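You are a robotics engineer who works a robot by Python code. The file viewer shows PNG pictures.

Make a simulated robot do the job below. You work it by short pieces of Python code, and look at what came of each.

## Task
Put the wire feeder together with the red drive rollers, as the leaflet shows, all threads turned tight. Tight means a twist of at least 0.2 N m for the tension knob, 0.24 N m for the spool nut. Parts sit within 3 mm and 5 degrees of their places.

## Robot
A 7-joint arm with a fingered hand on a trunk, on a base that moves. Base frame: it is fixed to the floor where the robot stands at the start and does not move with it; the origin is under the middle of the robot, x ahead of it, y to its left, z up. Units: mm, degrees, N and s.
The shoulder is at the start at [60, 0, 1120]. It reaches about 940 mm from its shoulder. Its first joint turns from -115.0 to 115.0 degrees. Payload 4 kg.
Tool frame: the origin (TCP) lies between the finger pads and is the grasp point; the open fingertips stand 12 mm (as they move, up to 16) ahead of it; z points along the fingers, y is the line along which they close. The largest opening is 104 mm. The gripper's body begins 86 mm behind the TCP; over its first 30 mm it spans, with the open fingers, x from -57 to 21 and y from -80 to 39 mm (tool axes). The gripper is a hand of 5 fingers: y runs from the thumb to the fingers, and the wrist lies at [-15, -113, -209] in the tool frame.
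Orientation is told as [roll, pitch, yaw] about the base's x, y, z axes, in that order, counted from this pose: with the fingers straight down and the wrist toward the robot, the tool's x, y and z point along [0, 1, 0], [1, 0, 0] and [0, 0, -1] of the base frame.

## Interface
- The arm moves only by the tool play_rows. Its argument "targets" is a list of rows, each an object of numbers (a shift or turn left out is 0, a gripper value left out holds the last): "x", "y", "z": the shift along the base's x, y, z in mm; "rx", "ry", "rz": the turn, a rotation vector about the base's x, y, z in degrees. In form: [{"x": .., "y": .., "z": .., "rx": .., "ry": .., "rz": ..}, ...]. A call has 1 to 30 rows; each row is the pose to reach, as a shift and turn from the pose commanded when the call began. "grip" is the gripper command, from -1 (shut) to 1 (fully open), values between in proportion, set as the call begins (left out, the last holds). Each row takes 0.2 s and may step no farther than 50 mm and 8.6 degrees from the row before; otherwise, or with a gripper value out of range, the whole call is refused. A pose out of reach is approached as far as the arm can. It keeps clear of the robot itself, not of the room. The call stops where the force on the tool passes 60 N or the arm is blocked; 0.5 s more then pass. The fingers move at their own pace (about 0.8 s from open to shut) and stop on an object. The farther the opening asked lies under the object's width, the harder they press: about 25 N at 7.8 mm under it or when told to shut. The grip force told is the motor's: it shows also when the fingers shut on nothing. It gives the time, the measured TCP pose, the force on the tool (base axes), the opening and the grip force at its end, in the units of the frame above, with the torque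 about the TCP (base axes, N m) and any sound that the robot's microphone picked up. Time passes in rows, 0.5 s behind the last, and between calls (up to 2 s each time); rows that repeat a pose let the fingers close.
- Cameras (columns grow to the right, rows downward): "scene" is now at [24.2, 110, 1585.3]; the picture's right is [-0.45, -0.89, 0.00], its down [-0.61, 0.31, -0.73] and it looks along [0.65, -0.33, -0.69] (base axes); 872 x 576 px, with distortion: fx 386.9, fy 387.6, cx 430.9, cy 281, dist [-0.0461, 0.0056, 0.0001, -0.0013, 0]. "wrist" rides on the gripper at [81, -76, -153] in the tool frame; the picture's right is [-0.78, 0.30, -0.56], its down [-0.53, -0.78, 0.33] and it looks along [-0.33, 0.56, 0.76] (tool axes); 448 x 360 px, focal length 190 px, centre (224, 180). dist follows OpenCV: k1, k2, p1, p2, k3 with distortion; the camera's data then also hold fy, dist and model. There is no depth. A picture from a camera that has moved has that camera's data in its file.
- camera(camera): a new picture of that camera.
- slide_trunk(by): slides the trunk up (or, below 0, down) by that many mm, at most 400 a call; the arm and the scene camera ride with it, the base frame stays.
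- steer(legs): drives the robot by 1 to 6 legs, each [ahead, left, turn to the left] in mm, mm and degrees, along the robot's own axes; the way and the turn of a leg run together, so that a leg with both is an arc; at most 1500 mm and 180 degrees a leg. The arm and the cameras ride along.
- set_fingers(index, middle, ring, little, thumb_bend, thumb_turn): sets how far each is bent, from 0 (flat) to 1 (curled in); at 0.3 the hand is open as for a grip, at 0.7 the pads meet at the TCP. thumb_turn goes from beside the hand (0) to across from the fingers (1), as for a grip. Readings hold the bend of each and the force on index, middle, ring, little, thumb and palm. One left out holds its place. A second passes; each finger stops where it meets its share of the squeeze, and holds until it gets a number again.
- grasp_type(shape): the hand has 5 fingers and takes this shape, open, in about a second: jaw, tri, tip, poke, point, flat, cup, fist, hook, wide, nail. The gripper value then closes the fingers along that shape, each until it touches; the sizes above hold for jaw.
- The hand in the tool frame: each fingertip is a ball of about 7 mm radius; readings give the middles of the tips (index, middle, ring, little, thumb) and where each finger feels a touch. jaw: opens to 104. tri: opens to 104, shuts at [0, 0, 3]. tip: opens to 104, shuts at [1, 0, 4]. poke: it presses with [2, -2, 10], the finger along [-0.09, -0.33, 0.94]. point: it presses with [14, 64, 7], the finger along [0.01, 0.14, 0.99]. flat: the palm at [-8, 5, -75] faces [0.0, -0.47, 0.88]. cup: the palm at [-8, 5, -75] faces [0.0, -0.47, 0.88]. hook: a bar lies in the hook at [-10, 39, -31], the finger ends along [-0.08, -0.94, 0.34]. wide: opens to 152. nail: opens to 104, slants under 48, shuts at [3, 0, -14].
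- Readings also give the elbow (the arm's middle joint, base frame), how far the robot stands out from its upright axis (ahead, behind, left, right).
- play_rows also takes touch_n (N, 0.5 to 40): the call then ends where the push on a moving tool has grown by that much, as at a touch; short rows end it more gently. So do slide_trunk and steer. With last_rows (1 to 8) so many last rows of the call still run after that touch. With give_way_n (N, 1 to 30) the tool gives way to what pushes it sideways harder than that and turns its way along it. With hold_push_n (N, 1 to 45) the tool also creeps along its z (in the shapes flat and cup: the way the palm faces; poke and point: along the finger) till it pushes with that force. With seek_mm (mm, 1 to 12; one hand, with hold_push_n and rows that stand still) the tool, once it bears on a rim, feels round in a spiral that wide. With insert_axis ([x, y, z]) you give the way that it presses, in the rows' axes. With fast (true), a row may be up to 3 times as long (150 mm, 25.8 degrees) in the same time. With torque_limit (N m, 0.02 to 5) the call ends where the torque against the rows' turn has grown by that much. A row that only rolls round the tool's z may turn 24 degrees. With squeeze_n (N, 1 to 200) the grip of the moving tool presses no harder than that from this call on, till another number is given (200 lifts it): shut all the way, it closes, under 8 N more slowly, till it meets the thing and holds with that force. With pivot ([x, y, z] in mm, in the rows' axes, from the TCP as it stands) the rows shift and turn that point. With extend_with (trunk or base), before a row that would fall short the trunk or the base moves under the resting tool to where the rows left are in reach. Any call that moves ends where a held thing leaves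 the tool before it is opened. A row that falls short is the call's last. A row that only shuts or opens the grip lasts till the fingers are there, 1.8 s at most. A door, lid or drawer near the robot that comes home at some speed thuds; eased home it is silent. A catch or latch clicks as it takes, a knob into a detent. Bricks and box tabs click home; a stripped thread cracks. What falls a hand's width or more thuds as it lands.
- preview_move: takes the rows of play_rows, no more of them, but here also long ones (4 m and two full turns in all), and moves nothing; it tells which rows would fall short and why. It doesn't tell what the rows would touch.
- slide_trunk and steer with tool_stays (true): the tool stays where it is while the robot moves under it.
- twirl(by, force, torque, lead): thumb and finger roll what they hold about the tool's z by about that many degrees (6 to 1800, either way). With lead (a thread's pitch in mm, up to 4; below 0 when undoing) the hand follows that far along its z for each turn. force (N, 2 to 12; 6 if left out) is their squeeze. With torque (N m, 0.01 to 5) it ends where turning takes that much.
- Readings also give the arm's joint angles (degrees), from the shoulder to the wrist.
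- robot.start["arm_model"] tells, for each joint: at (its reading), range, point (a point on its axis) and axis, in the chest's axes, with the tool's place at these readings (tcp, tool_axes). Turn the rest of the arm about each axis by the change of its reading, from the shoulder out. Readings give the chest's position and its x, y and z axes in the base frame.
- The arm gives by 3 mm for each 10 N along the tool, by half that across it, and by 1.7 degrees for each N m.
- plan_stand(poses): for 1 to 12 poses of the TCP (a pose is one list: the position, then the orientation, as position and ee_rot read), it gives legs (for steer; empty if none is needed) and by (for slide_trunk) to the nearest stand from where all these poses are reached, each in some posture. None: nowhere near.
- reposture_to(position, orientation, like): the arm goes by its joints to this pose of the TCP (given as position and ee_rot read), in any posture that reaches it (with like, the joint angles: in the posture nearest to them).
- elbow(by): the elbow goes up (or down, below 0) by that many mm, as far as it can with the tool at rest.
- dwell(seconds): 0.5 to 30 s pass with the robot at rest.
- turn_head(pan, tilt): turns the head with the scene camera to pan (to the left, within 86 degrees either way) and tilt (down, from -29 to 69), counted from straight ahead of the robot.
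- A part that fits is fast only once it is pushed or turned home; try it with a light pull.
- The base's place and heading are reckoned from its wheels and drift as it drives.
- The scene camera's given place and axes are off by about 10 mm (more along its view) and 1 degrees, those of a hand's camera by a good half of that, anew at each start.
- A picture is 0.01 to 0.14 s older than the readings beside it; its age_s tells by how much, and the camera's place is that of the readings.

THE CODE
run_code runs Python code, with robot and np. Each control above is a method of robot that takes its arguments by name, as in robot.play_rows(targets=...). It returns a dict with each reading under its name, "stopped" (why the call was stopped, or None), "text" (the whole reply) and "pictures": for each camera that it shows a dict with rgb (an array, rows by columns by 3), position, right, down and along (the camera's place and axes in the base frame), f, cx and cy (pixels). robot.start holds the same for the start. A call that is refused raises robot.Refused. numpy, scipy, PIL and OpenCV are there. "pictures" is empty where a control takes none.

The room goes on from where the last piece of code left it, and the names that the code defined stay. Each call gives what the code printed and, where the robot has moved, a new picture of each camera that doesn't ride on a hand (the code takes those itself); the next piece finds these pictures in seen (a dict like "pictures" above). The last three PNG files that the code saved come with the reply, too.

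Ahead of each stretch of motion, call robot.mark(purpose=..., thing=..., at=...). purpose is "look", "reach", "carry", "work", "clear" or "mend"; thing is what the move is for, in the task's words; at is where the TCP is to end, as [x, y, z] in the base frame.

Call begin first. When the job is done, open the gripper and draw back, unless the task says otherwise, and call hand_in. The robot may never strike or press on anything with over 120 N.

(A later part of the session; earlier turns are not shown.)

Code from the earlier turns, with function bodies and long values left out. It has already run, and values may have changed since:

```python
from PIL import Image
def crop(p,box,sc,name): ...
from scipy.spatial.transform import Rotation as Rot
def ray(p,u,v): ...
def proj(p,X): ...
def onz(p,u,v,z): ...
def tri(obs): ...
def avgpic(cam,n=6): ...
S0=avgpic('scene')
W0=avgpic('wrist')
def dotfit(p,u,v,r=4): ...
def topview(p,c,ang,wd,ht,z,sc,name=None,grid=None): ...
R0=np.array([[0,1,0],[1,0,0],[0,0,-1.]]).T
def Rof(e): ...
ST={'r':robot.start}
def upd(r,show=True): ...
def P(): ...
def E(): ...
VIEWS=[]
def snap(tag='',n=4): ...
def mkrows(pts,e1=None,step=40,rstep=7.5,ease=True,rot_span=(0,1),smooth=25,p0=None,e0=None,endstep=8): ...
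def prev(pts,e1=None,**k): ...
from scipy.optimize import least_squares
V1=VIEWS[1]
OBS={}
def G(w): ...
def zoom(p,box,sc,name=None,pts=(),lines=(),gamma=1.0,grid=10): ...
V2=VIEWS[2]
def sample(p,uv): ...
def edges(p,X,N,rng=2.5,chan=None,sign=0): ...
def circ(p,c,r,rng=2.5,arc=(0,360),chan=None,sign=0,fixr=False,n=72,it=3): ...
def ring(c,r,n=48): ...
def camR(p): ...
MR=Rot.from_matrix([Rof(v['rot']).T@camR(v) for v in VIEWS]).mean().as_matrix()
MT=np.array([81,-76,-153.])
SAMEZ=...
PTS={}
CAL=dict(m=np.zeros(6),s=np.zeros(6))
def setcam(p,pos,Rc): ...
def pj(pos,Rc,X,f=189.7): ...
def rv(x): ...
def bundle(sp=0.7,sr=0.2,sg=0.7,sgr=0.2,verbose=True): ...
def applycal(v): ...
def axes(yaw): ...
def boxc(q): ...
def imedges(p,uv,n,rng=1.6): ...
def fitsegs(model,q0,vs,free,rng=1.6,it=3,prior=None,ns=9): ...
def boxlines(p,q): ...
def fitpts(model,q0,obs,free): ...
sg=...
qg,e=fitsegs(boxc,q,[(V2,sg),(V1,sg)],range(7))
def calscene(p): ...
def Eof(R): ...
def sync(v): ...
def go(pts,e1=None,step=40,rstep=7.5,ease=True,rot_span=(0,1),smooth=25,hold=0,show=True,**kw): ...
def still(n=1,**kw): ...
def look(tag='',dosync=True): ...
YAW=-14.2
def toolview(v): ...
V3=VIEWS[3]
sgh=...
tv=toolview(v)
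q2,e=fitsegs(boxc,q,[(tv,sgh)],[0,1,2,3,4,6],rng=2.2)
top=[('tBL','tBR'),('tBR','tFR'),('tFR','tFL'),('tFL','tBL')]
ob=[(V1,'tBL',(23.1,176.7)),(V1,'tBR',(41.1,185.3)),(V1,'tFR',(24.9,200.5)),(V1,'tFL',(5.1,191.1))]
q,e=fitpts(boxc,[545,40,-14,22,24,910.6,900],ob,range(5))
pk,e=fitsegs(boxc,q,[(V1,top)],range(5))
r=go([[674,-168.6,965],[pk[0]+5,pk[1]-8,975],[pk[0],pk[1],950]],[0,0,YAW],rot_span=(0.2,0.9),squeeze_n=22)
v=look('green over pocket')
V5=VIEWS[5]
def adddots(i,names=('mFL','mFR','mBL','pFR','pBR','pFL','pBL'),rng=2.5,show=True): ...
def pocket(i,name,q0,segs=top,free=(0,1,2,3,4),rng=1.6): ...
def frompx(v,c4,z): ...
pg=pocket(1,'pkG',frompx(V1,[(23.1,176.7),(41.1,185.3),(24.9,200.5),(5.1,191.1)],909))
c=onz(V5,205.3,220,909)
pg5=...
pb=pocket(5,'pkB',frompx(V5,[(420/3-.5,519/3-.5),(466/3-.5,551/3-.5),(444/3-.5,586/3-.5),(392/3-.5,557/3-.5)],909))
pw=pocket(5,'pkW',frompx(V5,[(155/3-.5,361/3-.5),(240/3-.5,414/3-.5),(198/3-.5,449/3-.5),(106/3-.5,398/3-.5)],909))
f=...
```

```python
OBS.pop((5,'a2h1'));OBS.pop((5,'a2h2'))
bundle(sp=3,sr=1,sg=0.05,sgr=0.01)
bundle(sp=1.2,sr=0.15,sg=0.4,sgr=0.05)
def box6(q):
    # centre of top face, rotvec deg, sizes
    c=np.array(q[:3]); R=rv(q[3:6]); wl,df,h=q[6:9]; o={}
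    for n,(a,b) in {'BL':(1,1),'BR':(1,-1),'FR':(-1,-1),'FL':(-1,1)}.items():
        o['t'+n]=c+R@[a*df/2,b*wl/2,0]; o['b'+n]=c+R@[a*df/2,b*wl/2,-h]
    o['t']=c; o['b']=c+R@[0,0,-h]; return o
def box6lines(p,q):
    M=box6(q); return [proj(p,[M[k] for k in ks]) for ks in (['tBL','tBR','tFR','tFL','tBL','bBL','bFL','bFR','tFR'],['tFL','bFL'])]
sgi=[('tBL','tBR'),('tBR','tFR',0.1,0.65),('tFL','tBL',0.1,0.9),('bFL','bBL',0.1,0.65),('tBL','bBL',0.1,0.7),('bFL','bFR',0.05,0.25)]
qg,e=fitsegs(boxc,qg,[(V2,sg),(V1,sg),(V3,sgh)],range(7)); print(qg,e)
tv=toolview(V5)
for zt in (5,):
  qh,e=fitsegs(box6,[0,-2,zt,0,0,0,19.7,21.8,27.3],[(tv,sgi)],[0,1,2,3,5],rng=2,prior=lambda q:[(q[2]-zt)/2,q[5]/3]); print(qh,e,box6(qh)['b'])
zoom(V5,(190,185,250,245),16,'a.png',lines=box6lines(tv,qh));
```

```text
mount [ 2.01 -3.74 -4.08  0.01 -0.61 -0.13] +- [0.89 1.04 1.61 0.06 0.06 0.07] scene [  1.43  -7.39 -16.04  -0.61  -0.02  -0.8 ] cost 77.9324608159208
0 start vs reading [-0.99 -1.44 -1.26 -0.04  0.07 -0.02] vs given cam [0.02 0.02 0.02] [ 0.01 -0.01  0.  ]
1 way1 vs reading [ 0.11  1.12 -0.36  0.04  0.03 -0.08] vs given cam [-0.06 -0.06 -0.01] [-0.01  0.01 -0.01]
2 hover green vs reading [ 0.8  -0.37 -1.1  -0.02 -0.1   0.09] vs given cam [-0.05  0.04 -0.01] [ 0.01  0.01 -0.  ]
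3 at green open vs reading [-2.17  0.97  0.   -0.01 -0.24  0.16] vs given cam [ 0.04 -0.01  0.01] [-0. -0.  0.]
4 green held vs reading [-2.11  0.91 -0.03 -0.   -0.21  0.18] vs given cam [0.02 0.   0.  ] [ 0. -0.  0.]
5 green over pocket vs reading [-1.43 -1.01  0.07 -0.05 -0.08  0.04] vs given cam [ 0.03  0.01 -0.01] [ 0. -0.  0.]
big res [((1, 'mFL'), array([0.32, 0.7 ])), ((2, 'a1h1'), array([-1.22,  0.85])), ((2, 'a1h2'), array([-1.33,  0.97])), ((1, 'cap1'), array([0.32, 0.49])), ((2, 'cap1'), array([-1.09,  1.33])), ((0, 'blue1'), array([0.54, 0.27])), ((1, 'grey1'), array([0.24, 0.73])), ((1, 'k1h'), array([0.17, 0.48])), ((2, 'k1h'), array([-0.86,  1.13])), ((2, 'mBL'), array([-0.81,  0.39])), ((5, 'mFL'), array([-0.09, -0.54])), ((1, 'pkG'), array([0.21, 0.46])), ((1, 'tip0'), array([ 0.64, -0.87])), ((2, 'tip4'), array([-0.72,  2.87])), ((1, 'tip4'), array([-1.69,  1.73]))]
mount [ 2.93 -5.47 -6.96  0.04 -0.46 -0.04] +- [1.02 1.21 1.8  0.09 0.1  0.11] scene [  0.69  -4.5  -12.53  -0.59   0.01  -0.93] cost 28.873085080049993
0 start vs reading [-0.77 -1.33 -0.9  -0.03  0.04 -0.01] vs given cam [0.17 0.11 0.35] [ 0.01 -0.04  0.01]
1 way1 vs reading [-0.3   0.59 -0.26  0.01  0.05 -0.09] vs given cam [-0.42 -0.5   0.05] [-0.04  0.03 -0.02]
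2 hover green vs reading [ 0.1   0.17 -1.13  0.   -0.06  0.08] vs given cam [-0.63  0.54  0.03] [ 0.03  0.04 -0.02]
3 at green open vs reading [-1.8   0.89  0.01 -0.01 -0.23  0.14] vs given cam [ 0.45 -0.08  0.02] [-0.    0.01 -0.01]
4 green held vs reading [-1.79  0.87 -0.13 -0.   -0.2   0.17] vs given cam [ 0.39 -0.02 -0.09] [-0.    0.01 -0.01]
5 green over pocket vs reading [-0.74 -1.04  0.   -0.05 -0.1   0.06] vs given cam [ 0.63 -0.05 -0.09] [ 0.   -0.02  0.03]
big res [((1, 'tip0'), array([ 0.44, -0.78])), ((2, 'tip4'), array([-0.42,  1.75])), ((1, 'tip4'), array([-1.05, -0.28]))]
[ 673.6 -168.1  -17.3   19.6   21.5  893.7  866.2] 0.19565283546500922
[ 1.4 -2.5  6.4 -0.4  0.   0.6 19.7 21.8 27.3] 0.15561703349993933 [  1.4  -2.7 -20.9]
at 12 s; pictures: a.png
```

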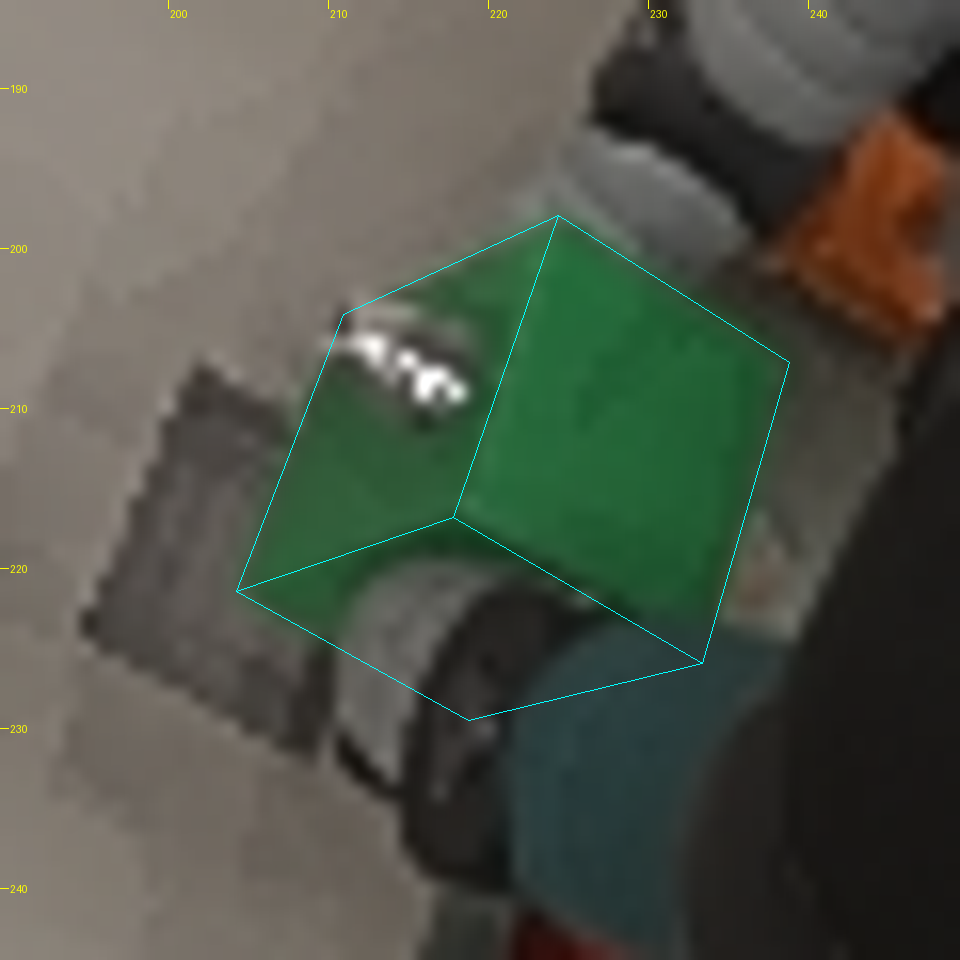

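```python
bundle(sp=1.2,sr=0.15,sg=0.5,sgr=0.06,verbose=False)
def Rz(a): return rv([0,0,a])
def pnp(v,obs,sg=0.5,sgr=0.06,show=True):
    """refine the view's pose from known points: obs = list of (X,uv)"""
    m=CAL['m']; mt=MT+m[:3]; mr=rv(m[3:])@MR; R1=Rof(v['rot'])
    def res(d):
        t=v['tcp']+d[:3]; R=rv(d[3:])@R1
        o=[d[:3]/1.2,d[3:]/0.15,(t+R@MT-v['given'][0])/sg,Rot.from_matrix(R@MR@v['given'][1].T).as_rotvec(degrees=True)/sgr]
        for X,uv in obs:
            e=(pj(t+R@mt,R@mr,X)-uv)/0.25; n=np.linalg.norm(e); o.append(e*np.sqrt(np.log1p((n/2.5)**2)*6.25)/max(n,1e-9))
        return np.concatenate(o)
    s=least_squares(res,np.zeros(6)); v['d']=s.x; applycal(v)
    if show:
        with np.printoptions(precision=2): print('  pnp T',v['T'],'E',Eof(v['R']),'T-cmd',v['T']-v.get('cmd',v['T']),'res',np.round(s.fun[12:]*.25,1).tolist())
PK={'pkG':(20.9,23.2),'pkB':(19.1,16.7),'pkW':(25.0,16.6)}
YAW=-14.25
def register(v,pockets=(),circs=(),show=True):
    i=[k for k,w in enumerate(VIEWS) if w is v][0]
    adddots(i,rng=3,show=False)
    for k in pockets:
        X=PTS[k]; q,e=fitsegs(boxc,[X[0],X[1],YAW,*PK[k],X[2],900],[(v,top)],(0,1),rng=2.2); 
        if e<0.3: OBS[(i,k)]=proj(v,[q[0],q[1],q[5]])[0]
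    for k,rr in circs:
        f=circ(v,PTS[k],rr,rng=2.2)
        if f and f['n']>48 and abs(f['r']-rr)<0.7: OBS[(i,k)]=f['uv']
    ks=[k for (j,k) in OBS if j==i]
    if show: print('  using',ks)
    pnp(v,[(PTS[k],OBS[(i,k)]) for k in ks],show=show)
sync(V5)
off=np.array([1.4,-2.7,-20.9]); tgt=PTS['pkG']-Rz(YAW-0.3)@off; print(tgt)
r=go(tgt+[0,0,3],[0,0,YAW-0.3],step=10)
v=look('green 3 above'); register(v,['pkB','pkW'])
print('foot - pocket',v['T']+v['R']@R0.T@off-PTS['pkG'])
zoom(v,(190,185,250,245),16,'a.png',lines=[boxlines(v,[*PTS['pkG'][:2],YAW,*PK['pkG'],PTS['pkG'][2],900])[0][:5]]);
```

```text
[548.6  40.7 929.2]
t 13.1 pos [548.4, 39.1, 933.9] rot [-0.2, -0.1, -14.6] F [0.4, -0.3, -0.3] T [-0.02, 0.02, -0.01] w 16.7 gf 22.1 ff [20.2, 0.1, 0.0, 0.0, 20.1, 0.1] stop None
   >> touch: [[0.2, 11.1, 4.1], -, -, -, [-0.1, -11.2, 2.4]] | joints allow a turn about the tool's z of: [180.0, -230.0]
view 6 green 3 above T [548.72  39.27 933.34] E [ -0.17  -0.1  -14.5 ] cmd [548.61  40.7  932.22] [  0.     0.   -14.55] read-cam [-0.64 -0.35  1.13] tips [[-0.2, 14.6, 4.4], [-0.6, -15.2, 2.7]]
  using ['mFL', 'mBL', 'pFR', 'pBR', 'pkB', 'pkW']
  pnp T [548.86  39.12 932.55] E [ -0.16  -0.08 -14.47] T-cmd [ 0.25 -1.58  0.33] res [-0.1, -0.0, -0.0, 0.3, -0.0, 0.1, 0.0, -0.0, -0.0, -0.0, 0.1, -0.0]
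foot - pocket [ 0.3 -1.6  3.3]
at 13 s; pictures: scene, a.png
```

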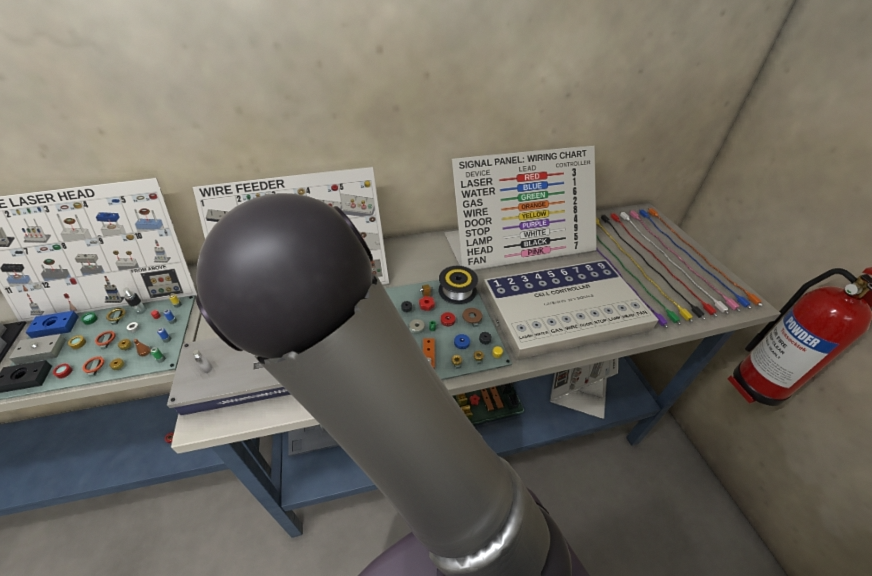

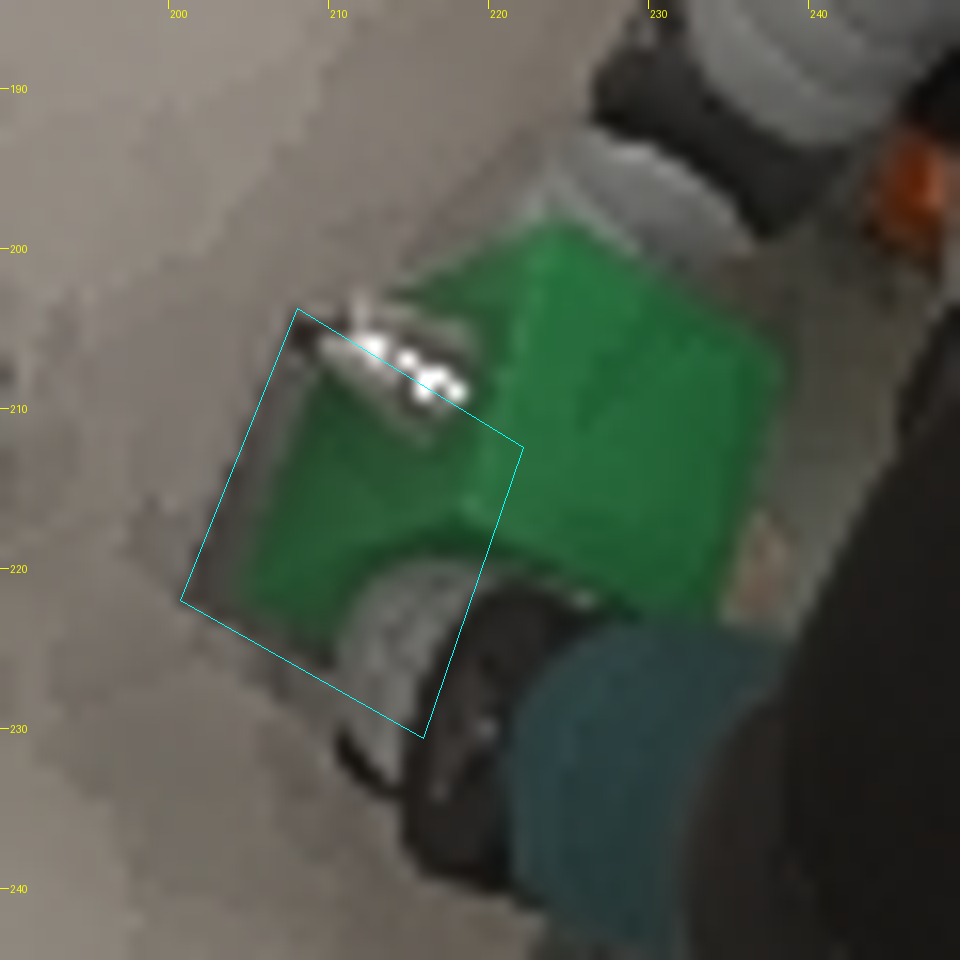

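```python
sync(v)
robot.mark(purpose='work',thing='green wire guide',at=[548.6,40.7,921])
r=go([[548.6,41.0,931.3],[548.6,41.0,918]],step=3,ease=False,smooth=1,touch_n=6)
print(r['text'][:300])
v=look('green in?'); register(v,['pkB','pkW'])
print('foot - pocket',v['T']+v['R']@R0.T@off-PTS['pkG'])
zoom(v,(190,185,250,245),16,'a.png',lines=[boxlines(v,[*PTS['pkG'][:2],YAW,*PK['pkG'],PTS['pkG'][2],900])[0][:5]]);
```

```text
t 15.0 pos [549.7, 42.1, 924.3] rot [-0.2, -0.1, -14.6] F [-0.1, -1.9, 1.6] T [-0.02, -0.01, -0.04] w 16.7 gf 21.9 ff [20.5, 0.1, 0.0, 0.0, 20.3, 0.0] stop stopped in row 6: the force on the tool changed by as much as was asked; the commanded pose now lies on the row's line, as far along as the tool got
   >> touch: [[0.5, 11.0, 3.3], -, -, -, [-0.2, -10.3, 3.0]] | joints allow a turn about the tool's z of: [180.0, -230.0] | stopped in row 6: the force on the tool changed by as much as was asked; the commanded pose now lies on the row's line, as far along as the tool got
t: 15.0
position: [549.7, 42.1, 924.3]
ee_rot: [-0.2, -0.1, -14.6]
force: [-0.1, -1.9, 1.6]
ft_torque: [-0.02, -0.01, -0.04]
width: 16.7
gripper_force: 21.9
shape: tip
bend: [0.64, 1.0, 1.0, 1.0, 0.64, 1.0]
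finger forces: [20.5, 0.1, 0.0, 0.0, 20.3, 0.0]
fingertips: [[-0.2, 14.6, 4.4], [-8.9, -2.9, 
view 7 green in? T [549.06  42.22 924.09] E [ -0.16  -0.18 -14.58] cmd [549.7  42.1 924.3] [ -0.2  -0.1 -14.6] read-cam [ 1.28 -0.23  0.43] tips [[-0.2, 14.6, 4.4], [-0.6, -15.2, 2.7]]
  using ['mFL', 'pFR', 'pkB', 'pkW']
  pnp T [548.57  41.17 923.49] E [ -0.18  -0.25 -14.58] T-cmd [-1.13 -0.93 -0.81] res [-0.0, -0.1, 0.0, -0.0, -0.0, 0.1, 0.1, 0.2]
foot - pocket [ 0.   0.4 -5.7]
at 15 s; pictures: scene, a.png
```

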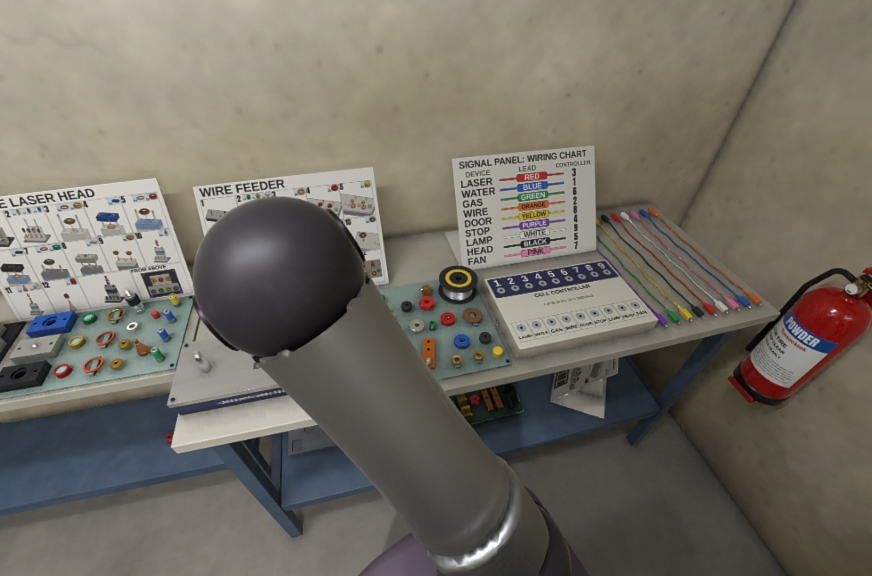

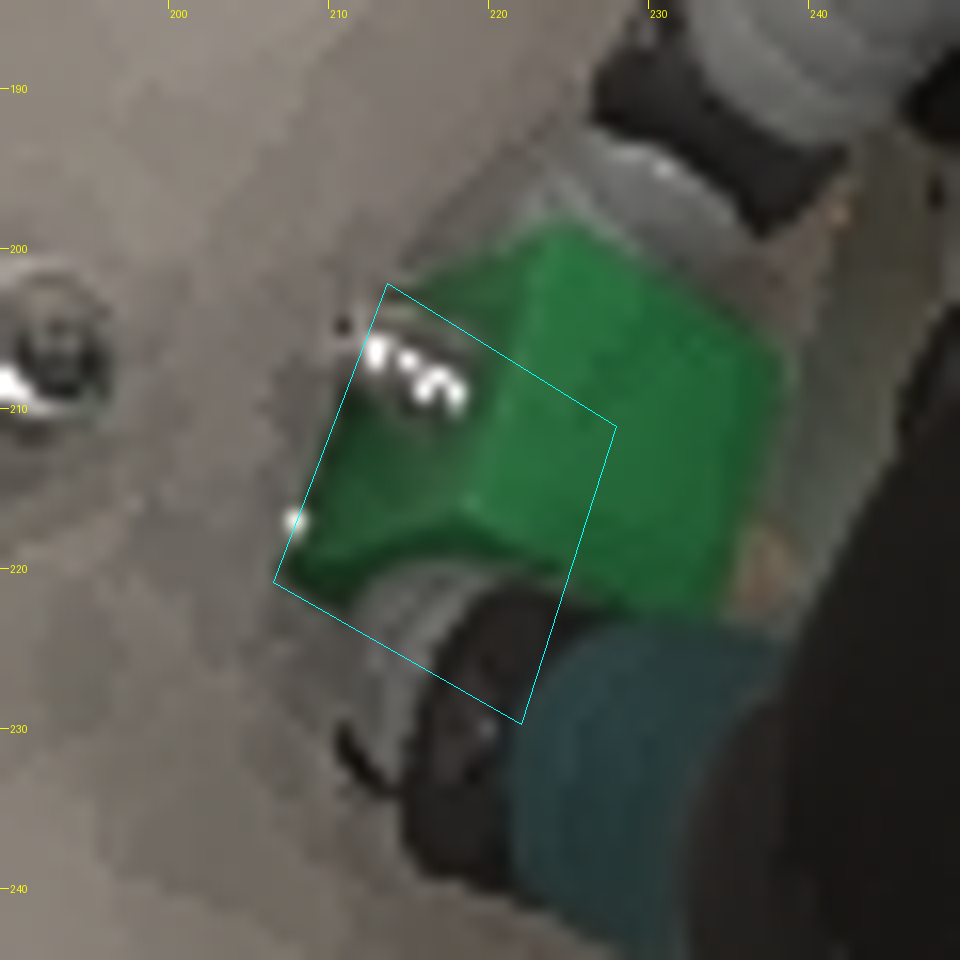

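```python
X=PTS['pkW']
for d in (5,6,8):
    q=[X[0],X[1],YAW,*PK['pkW'],X[2],X[2]-d]; M=boxc(q); print(d,proj(V5,[M['bBL'],M['bBR']]))
q=[X[0],X[1],YAW,*PK['pkW'],X[2],X[2]-6]; M=boxc(q)
zoom(V5,(25,110,90,160),16,'a.png',pts=proj(V5,[M['bBL'],M['bBR'],M['bFL'],M['bFR']]))
r=still(6,hold_push_n=16)
v=look('green pressed'); register(v,['pkB','pkW'])
print('foot - pocket',v['T']+v['R']@R0.T@off-PTS['pkG'])
zoom(v,(190,185,250,245),16,'b.png',lines=box6lines(toolview(v),qh));
```

```text
5 [[ 50.7 123.7]
 [ 79.  140.3]]
6 [[ 50.9 124.3]
 [ 79.  140.8]]
8 [[ 51.1 125.5]
 [ 79.1 141.8]]
t 16.4 pos [550.4, 40.9, 922.8] rot [0.1, -0.6, -14.5] F [-1.7, -1.2, 15.6] T [-0.01, 0.03, -0.03] w 16.9 gf 22.1 ff [21.0, 0.1, 0.0, 0.0, 22.7, 0.0] stop None
   >> mean force: [-1.4, -1.39, 11.91] | touch: [[-0.3, 10.9, 3.5], -, -, -, [0.3, -11.1, 3.5]] | joints allow a turn about the tool's z of: [180.0, -230.0]
view 8 green pressed T [550.32  41.95 922.57] E [  0.08  -0.56 -14.48] cmd [550.4  40.9 922.8] [  0.1  -0.6 -14.5] read-cam [ 0.17 -2.11  0.47] tips [[-0.2, 14.6, 4.4], [-0.6, -15.2, 2.7]]
  using ['mFL', 'mBL', 'pFR', 'pkB', 'pkW']
  pnp T [548.84  41.19 922.13] E [  0.    -0.49 -14.53] T-cmd [-1.56  0.29 -0.67] res [-0.0, 0.1, -0.1, 0.0, 0.0, 0.2, 0.1, 0.1, 0.2, 0.1]
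foot - pocket [ 0.4  0.4 -7.1]
at 16 s; pictures: scene, a.png, b.png
```

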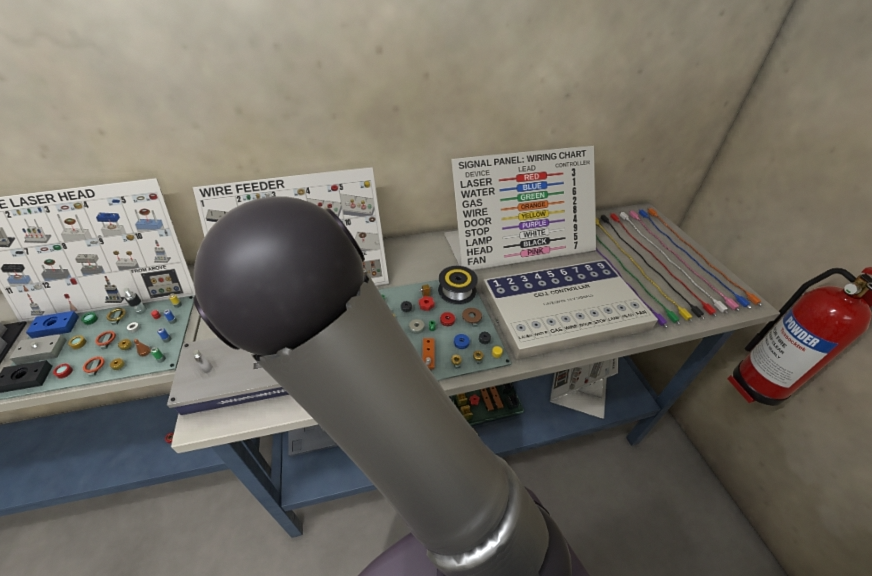

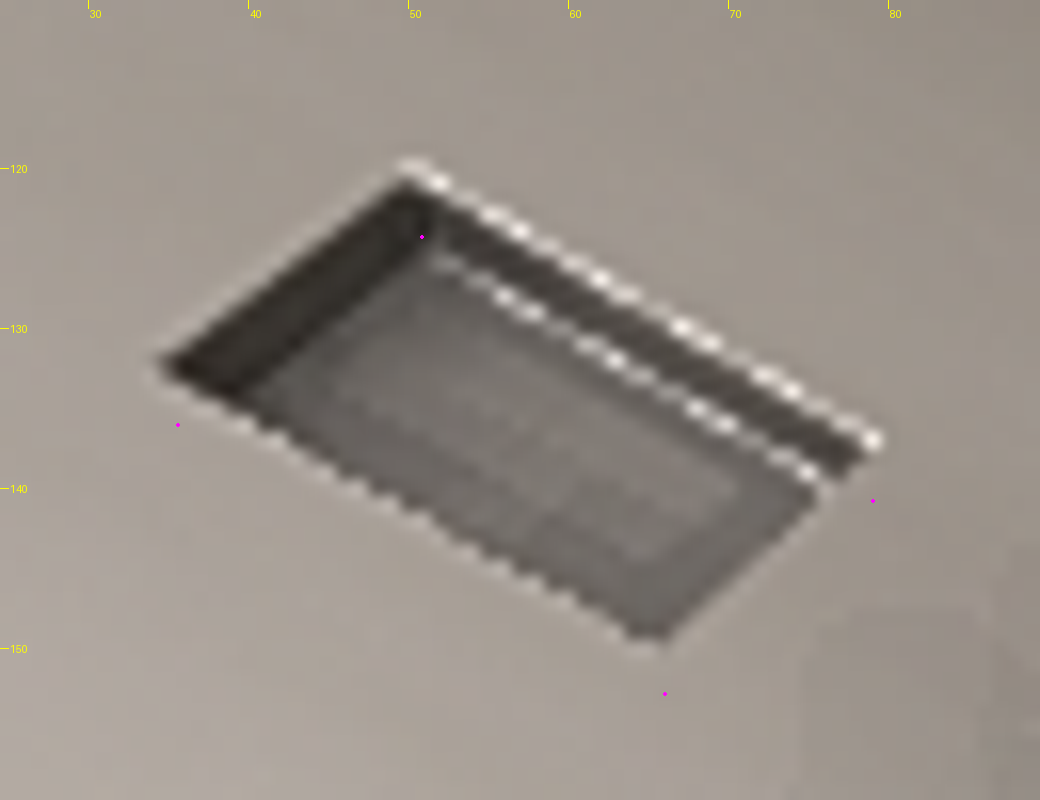

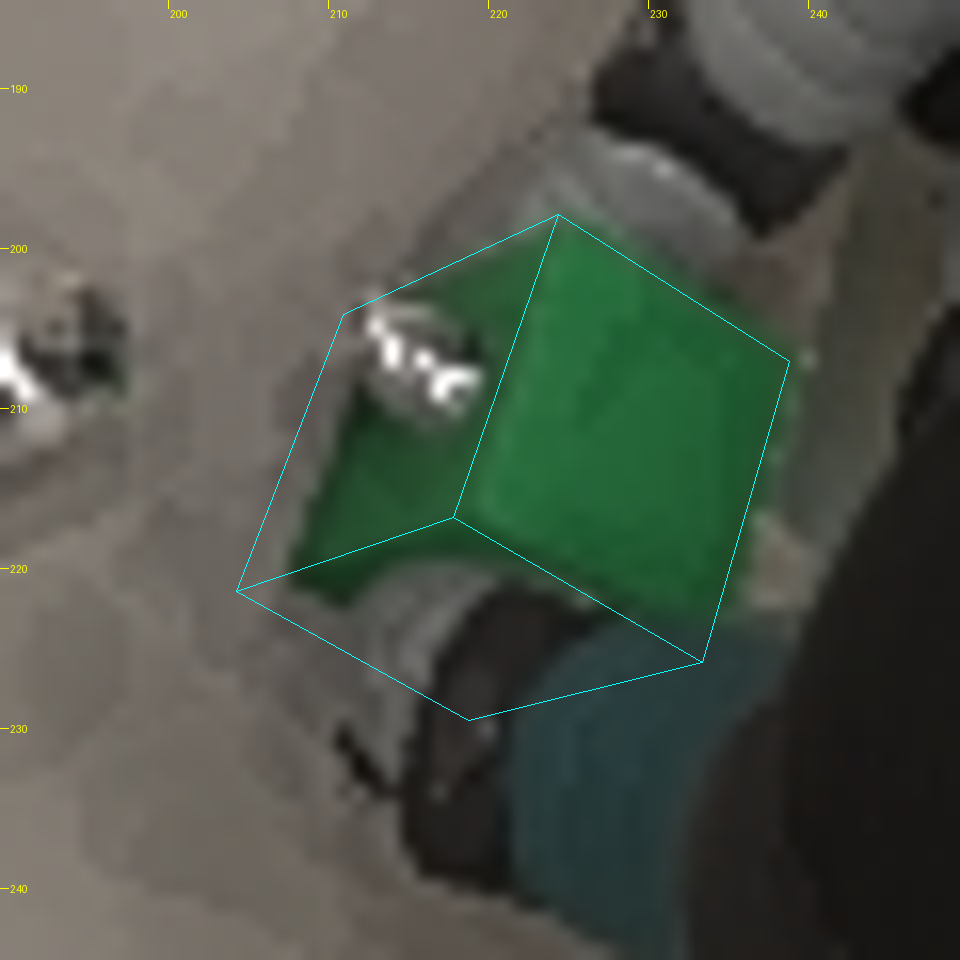

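```python
c=onz(V1,210.3,186,893.5)
ob=[(V1,k,(180+a/12-.5,140+b/12-.5)) for k,(a,b) in {'tBL':(350,503),'tBR':(432,555),'tFR':(397,617),'tFL':(312,568),'bFL':(255,607),'bFR':(330,658)}.items()]
q,e=fitpts(boxc,[c[0],c[1],-18,18,15.5,893.5,866],ob,[0,1,2,5]); print(q,e)
sb=[('tBL','tBR'),('tBR','tFR',0.1,0.6),('tFR','tFL'),('bFL','bFR'),('tFR','bFR'),('bFL','bBL',0.1,0.6)]
sb0=[('tBL','tBR'),('tBR','tFR'),('tFR','tFL'),('bFL','bFR'),('tFL','bFL')]
qb,e=fitsegs(boxc,q,[(V1,sb),(W0,sb0)],[0,1,2,5],rng=1.2); print(qb,e)
ob=[(V1,k,(a/5-.5,110+b/5-.5)) for k,(a,b) in {'tBL':(240,634),'tBR':(334,686),'tFR':(274,742),'tFL':(178,692)}.items()]
q,e=fitpts(boxc,[485,-10,-18,24,15.5,893.5,866],ob,[0,1,2,3,4]); print(q,e)
qw,e=fitsegs(boxc,q,[(V1,top),(V5,[('tBL','tBR'),('tBR','tFR'),('bFL','bFR'),('tFR','bFR')]),(W0,top)],range(6)); print(qw,e)
ims=[zoom(V1,(190,168,230,208),12,lines=boxlines(V1,qb)),zoom(W0,(146,130,186,170),12,lines=boxlines(W0,qb)),zoom(V1,(30,225,70,265),12,lines=boxlines(V1,qw)),zoom(V5,(200,255,240,295),12,lines=boxlines(V5,qw))]
def tile(ims,name,nc=2):
    w=max(i.width for i in ims);h=max(i.height for i in ims); nr=(len(ims)+nc-1)//nc
    o=Image.new('RGB',(w*nc,h*nr))
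    for k,i in enumerate(ims): o.paste(i,((k%nc)*w,(k//nc)*h))
    o.save(name)
tile(ims,'a.png')
```

```text
[ 653.  -218.9  -14.8   18.    15.5  889.8  866. ] 0.45315055745496124
[ 651.4 -218.1   -8.3   18.    15.5  893.1  866. ] 0.11073621720926642
[491.2 -11.9 -20.5  24.   15.8 893.5 866. ] 0.3718219812370336
[491.1 -11.6 -19.2  23.8  15.9 893.3 866. ] 0.09925972945774954
at 16 s; pictures: a.png
```

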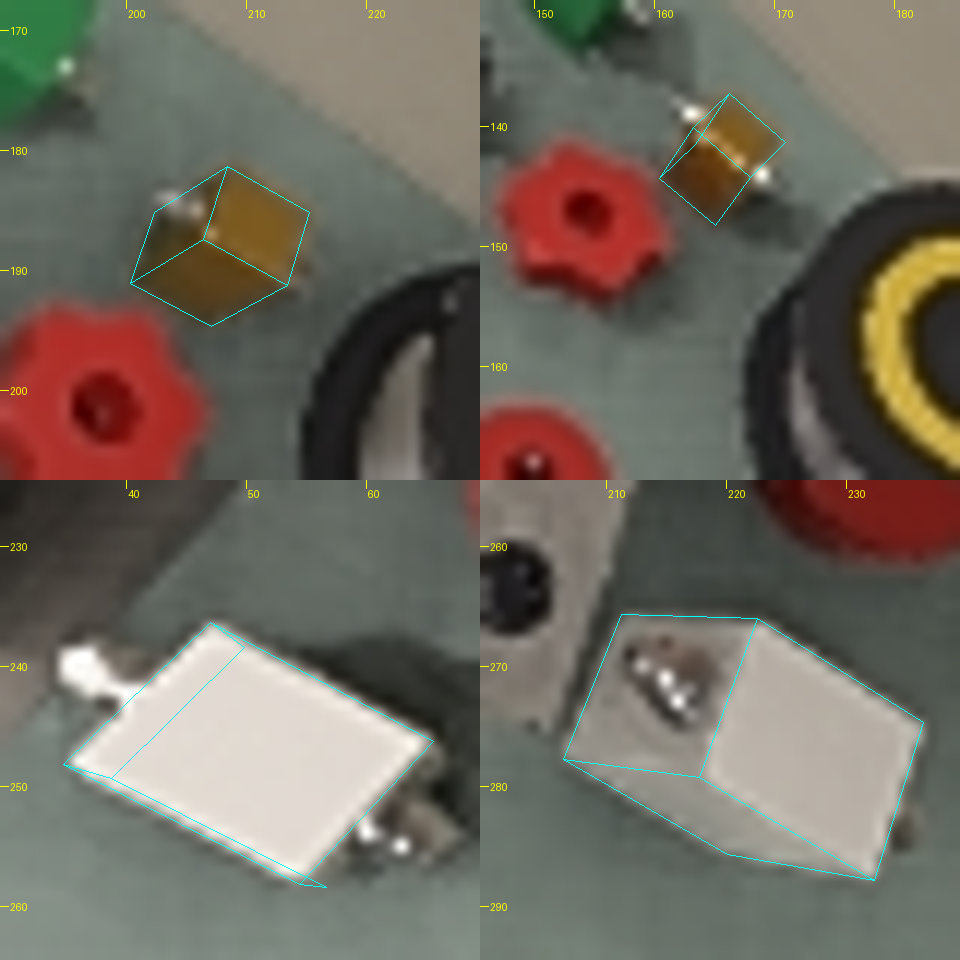

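```python
def rel(rows,**kw):
    rows=[dict(zip(['x','y','z','rx','ry','rz'],[float(a) for a in q])) for q in rows]
    r=upd(robot.play_rows(targets=rows,**kw))
    if r['stopped'] or 'hold_push_n' in kw or 'give_way_n' in kw: ST['C']=P(); ST['CE']=E()
    else:
        q=rows[-1]; ST['C']=ST['C']+[q['x'],q['y'],q['z']]
        ST['CE']=Eof(rv([q.get('rx',0),q.get('ry',0),q.get('rz',0)])@Rof(ST['CE']))
    return r
def leave(pts,e1,w,pre=2,**kw):
    """open, wait `pre` rows, then follow the path"""
    rows=[dict(x=0,y=0,z=0)]*pre+mkrows(pts,e1,p0=ST['C'],e0=ST['CE'],**kw)
    r=upd(robot.play_rows(targets=rows,grip=G(w)))
    if r['stopped']: ST['C']=P(); ST['CE']=E()
    else: ST['C']=np.array(pts[-1],float); ST['CE']=np.array(e1,float)
    return r
sync(v)
robot.mark(purpose='clear',thing='green wire guide',at=[548.8,41.2,923])
r=rel([[0,0,4]]); ST['C']=v['T']+[0,0,0.5]; ST['CE']=np.array([0,0,-14.55])
robot.mark(purpose='reach',thing='brass wire guide',at=[651.4,-218.1,888])
r=leave([[548.8,41.2,975],[640,-195,965],[651.4,-218.1,930]],[0,0,-10],38,rot_span=(0.2,0.9))
v=look('hover brass'); register(v,circs=[('a1h1',3.6),('a1h2',3.6),('cap1',10.8),('k1h',3.4),('spoolY',31.3)])
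zoom(v,(0,0,448,360),3,'a.png',grid=0); zoom(v,(180,185,240,245),16,'b.png',lines=boxlines(v,qb));
```

```text
t 17.0 pos [550.4, 41.1, 923.3] rot [-0.1, -0.3, -14.7] F [-1.9, -3.2, 7.7] T [-0.01, 0.01, -0.05] w 16.7 gf 22.0 ff [20.6, 0.0, 0.0, 0.1, 21.5, 0.0] stop None
   >> touch: [[0.2, 11.6, 4.4], -, -, -, [0.3, -11.4, 3.3]] | joints allow a turn about the tool's z of: [180.0, -230.0]
t 21.9 pos [651.6, -218.4, 929.2] rot [0.1, 0.2, -9.9] F [-1.1, 0.3, -0.8] T [-0.01, 0.0, 0.0] w 38.9 gf 0.2 ff [0.1, 0.0, 0.1, 0.1, 0.0, 0.1] stop None
   >> joints allow a turn about the tool's z of: [140.0, -100.0]
view 9 hover brass T [ 651.58 -218.71  928.17] E [ 0.02  0.09 -9.87] cmd [ 651.4 -218.1  930. ] [  0.   0. -10.] read-cam [0.03 0.63 2.05] tips [[0.4, 26.1, 4.3], [0.1, -26.9, 2.9]]
  using ['mBL', 'a1h1', 'a1h2', 'cap1', 'k1h']
  pnp T [ 651.42 -217.63  927.75] E [ 0.03  0.03 -9.84] T-cmd [ 0.02  0.47 -2.25] res [0.0, 0.0, -0.1, -0.0, -0.1, -0.1, -0.1, -0.0, 0.0, 0.1]
at 22 s; pictures: scene, a.png, b.png
```

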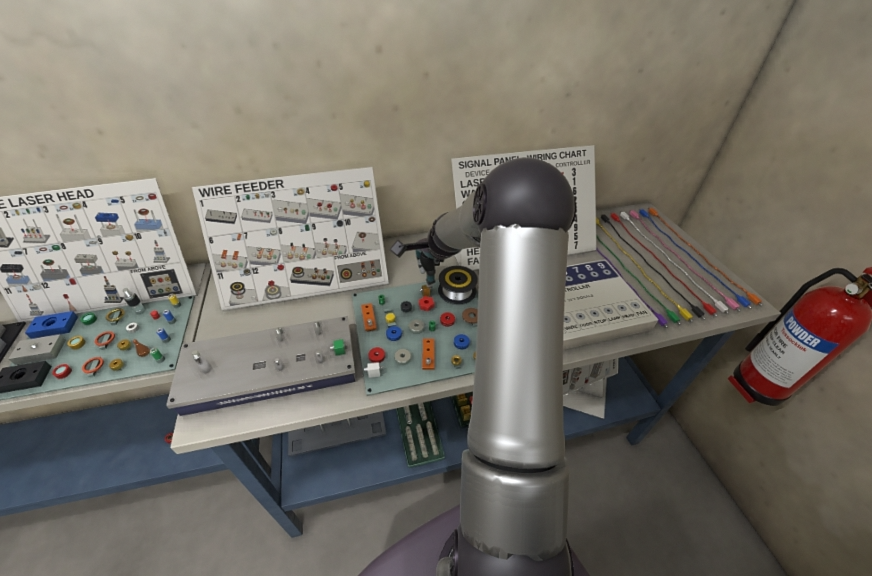

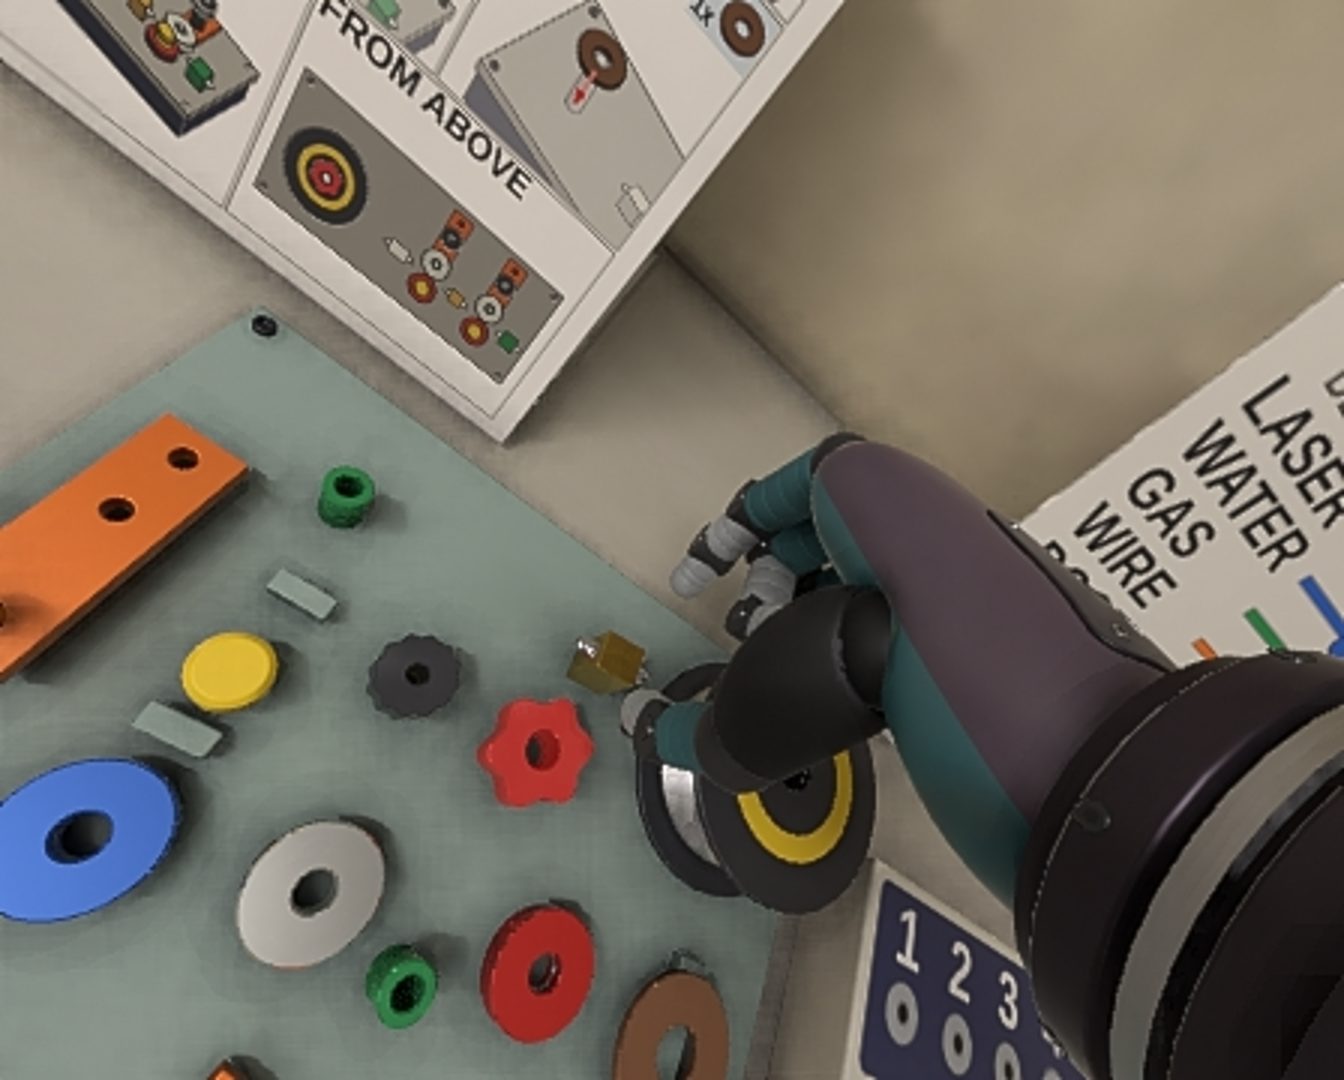

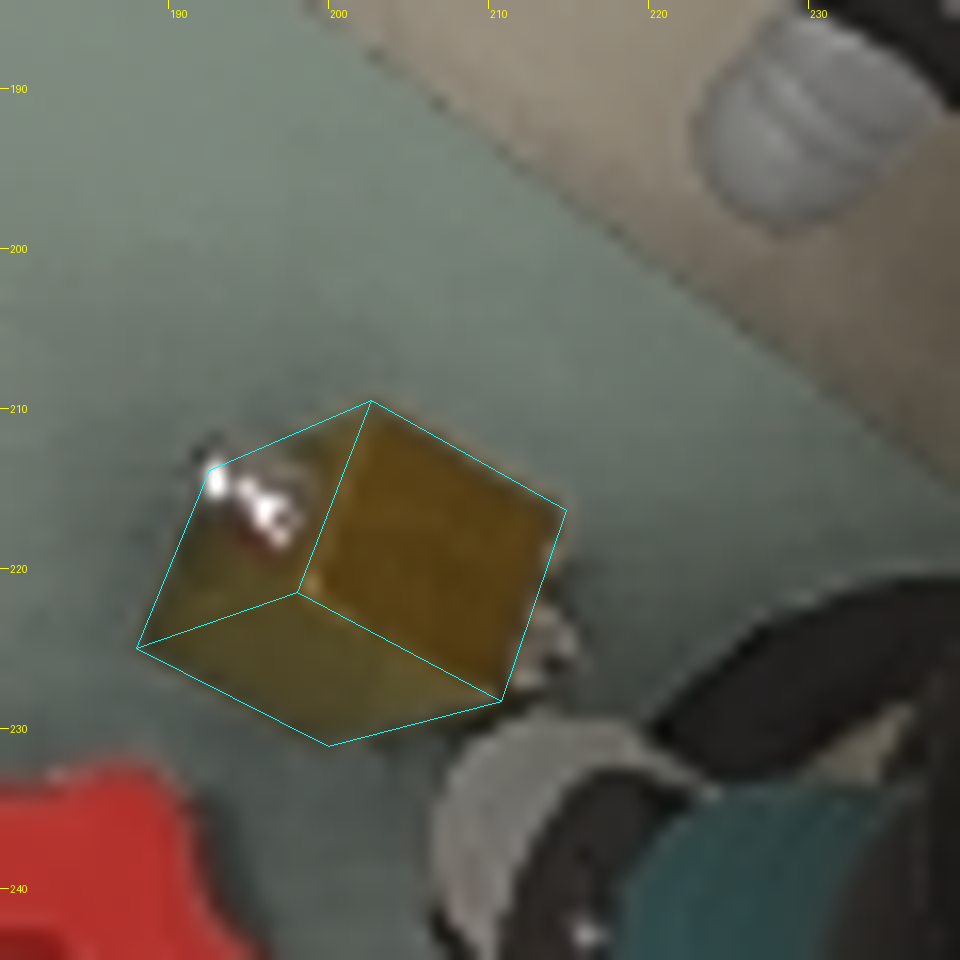

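```python
V9=v
sb9=[('tBL','tBR'),('tBR','tFR',0.1,0.5),('bFL','bFR'),('tFR','bFR',0.3,0.9),('bFL','bBL',0.1,0.7),('tBL','bBL',0.1,0.5),('tFL','tBL')]
qb,e=fitsegs(boxc,qb,[(V9,sb9),(V1,sb)],[0,1,2,3,4,5]); print(qb,e)
GOFF=np.array([1.2,0,0])
sync(V9)
g=np.array([qb[0],qb[1],888.0])-Rz(qb[2])@GOFF
r=go([g+[0,0,18],g],[0,0,qb[2]],step=15,rot_span=(0,0.6))
r=still(1,grip=-1,squeeze_n=20)
v=look('brass held'); register(v,circs=[('a1h1',3.6),('a1h2',3.6),('cap1',10.8),('k1h',3.4)])
tv=toolview(v)
qh,e=fitsegs(box6,[1.2,0,893.3-v['T'][2],0,0,0,qb[3],qb[4],27.3],[(tv,sgi)],[0,1,3,5],rng=2,prior=lambda q:[q[5]/3]); print(qh,e,box6(qh)['b'])
zoom(v,(190,185,250,245),16,'a.png',lines=box6lines(tv,qh));
```

```text
[ 651.  -217.7  -10.1   16.9   15.4  894.2  866. ] 0.11391411255772367
t 23.4 pos [651.3, -218.8, 886.8] rot [0.1, 0.2, -9.9] F [-0.8, 0.1, 0.3] T [0.03, 0.01, 0.04] w 37.9 gf 0.0 ff [0.0, 0.0, 0.0, 0.0, 0.1, 0.0] stop None
   >> joints allow a turn about the tool's z of: [140.0, -100.0]
t 25.2 pos [651.3, -218.9, 886.8] rot [0.0, 0.1, -9.9] F [0.3, -0.8, 0.5] T [0.03, 0.0, 0.0] w 9.6 gf 20.2 ff [18.9, 0.0, 0.0, 0.0, 18.9, 0.0] stop None
   >> mean force: [0.19, -0.01, 0.21] | touch: [[1.7, 9.3, 3.6], -, -, -, [-0.4, -7.4, 2.8]] | joints allow a turn about the tool's z of: [140.0, -100.0]
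view 10 brass held T [ 650.61 -218.36  886.98] E [-0.05  0.   -9.83] cmd [ 649.83 -217.45  888.  ] [  0.     0.   -10.11] read-cam [ 1.38 -1.09 -0.36] tips [[2.0, 11.7, 4.2], [-2.0, -11.6, 3.5]]
  using ['mBL', 'a1h1', 'a1h2', 'cap1', 'k1h']
  pnp T [ 650.47 -217.69  887.33] E [-0.08 -0.07 -9.8 ] T-cmd [ 0.64 -0.24 -0.67] res [0.2, 0.2, 0.1, -0.1, -0.1, -0.1, -0.1, 0.1, -0.0, -0.1]
[ 2.4 -0.3  6.   2.6  0.   8.5 16.9 15.4 27.3] 0.2350392074844048 [  2.3   1.  -21.3]
at 25 s; pictures: scene, a.png
```

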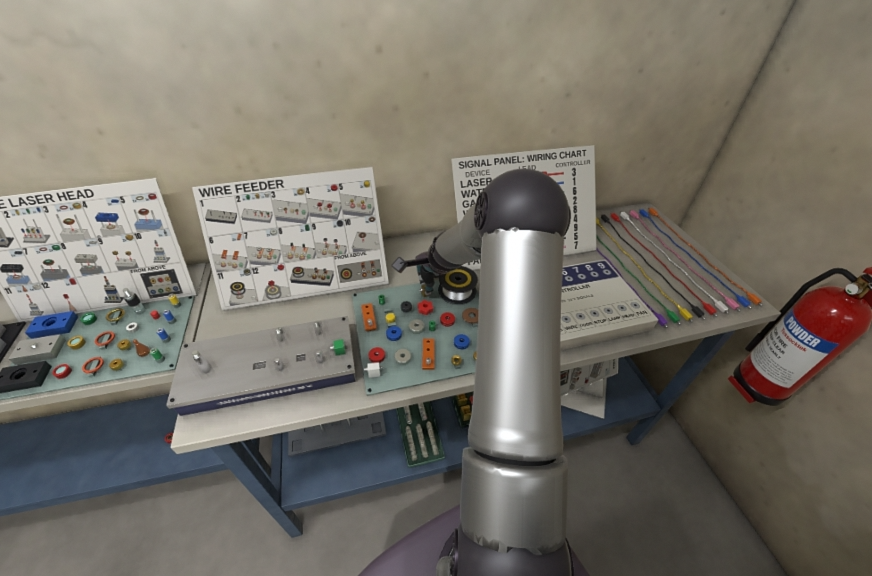

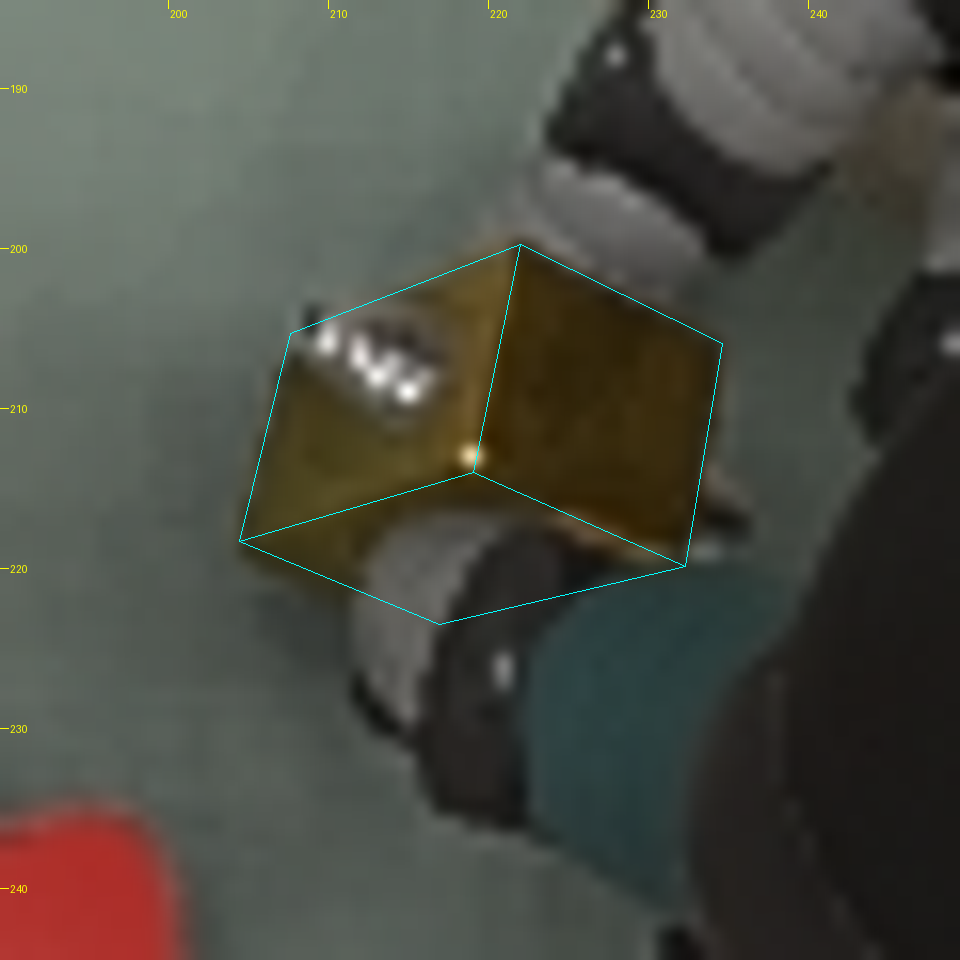

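```python
V6=VIEWS[6]
tile([zoom(V5,(75,150,115,190),12),zoom(V5,(155,190,195,230),12),zoom(V5,(120,95,160,135),12),zoom(V5,(180,138,220,178),12),zoom(V1,(10,110,50,150),12),zoom(W0,(45,55,85,95),12)],'a.png',3)
tile([zoom(W0,(0,60,40,100),12),zoom(W0,(10,22,50,62),12),zoom(S0,(268,320,298,350),16),zoom(S0,(305,312,335,342),16),zoom(S0,(267,348,297,378),16),zoom(S0,(306,340,336,370),16)],'b.png',3)
```

```text
at 25 s; pictures: a.png, b.png
```

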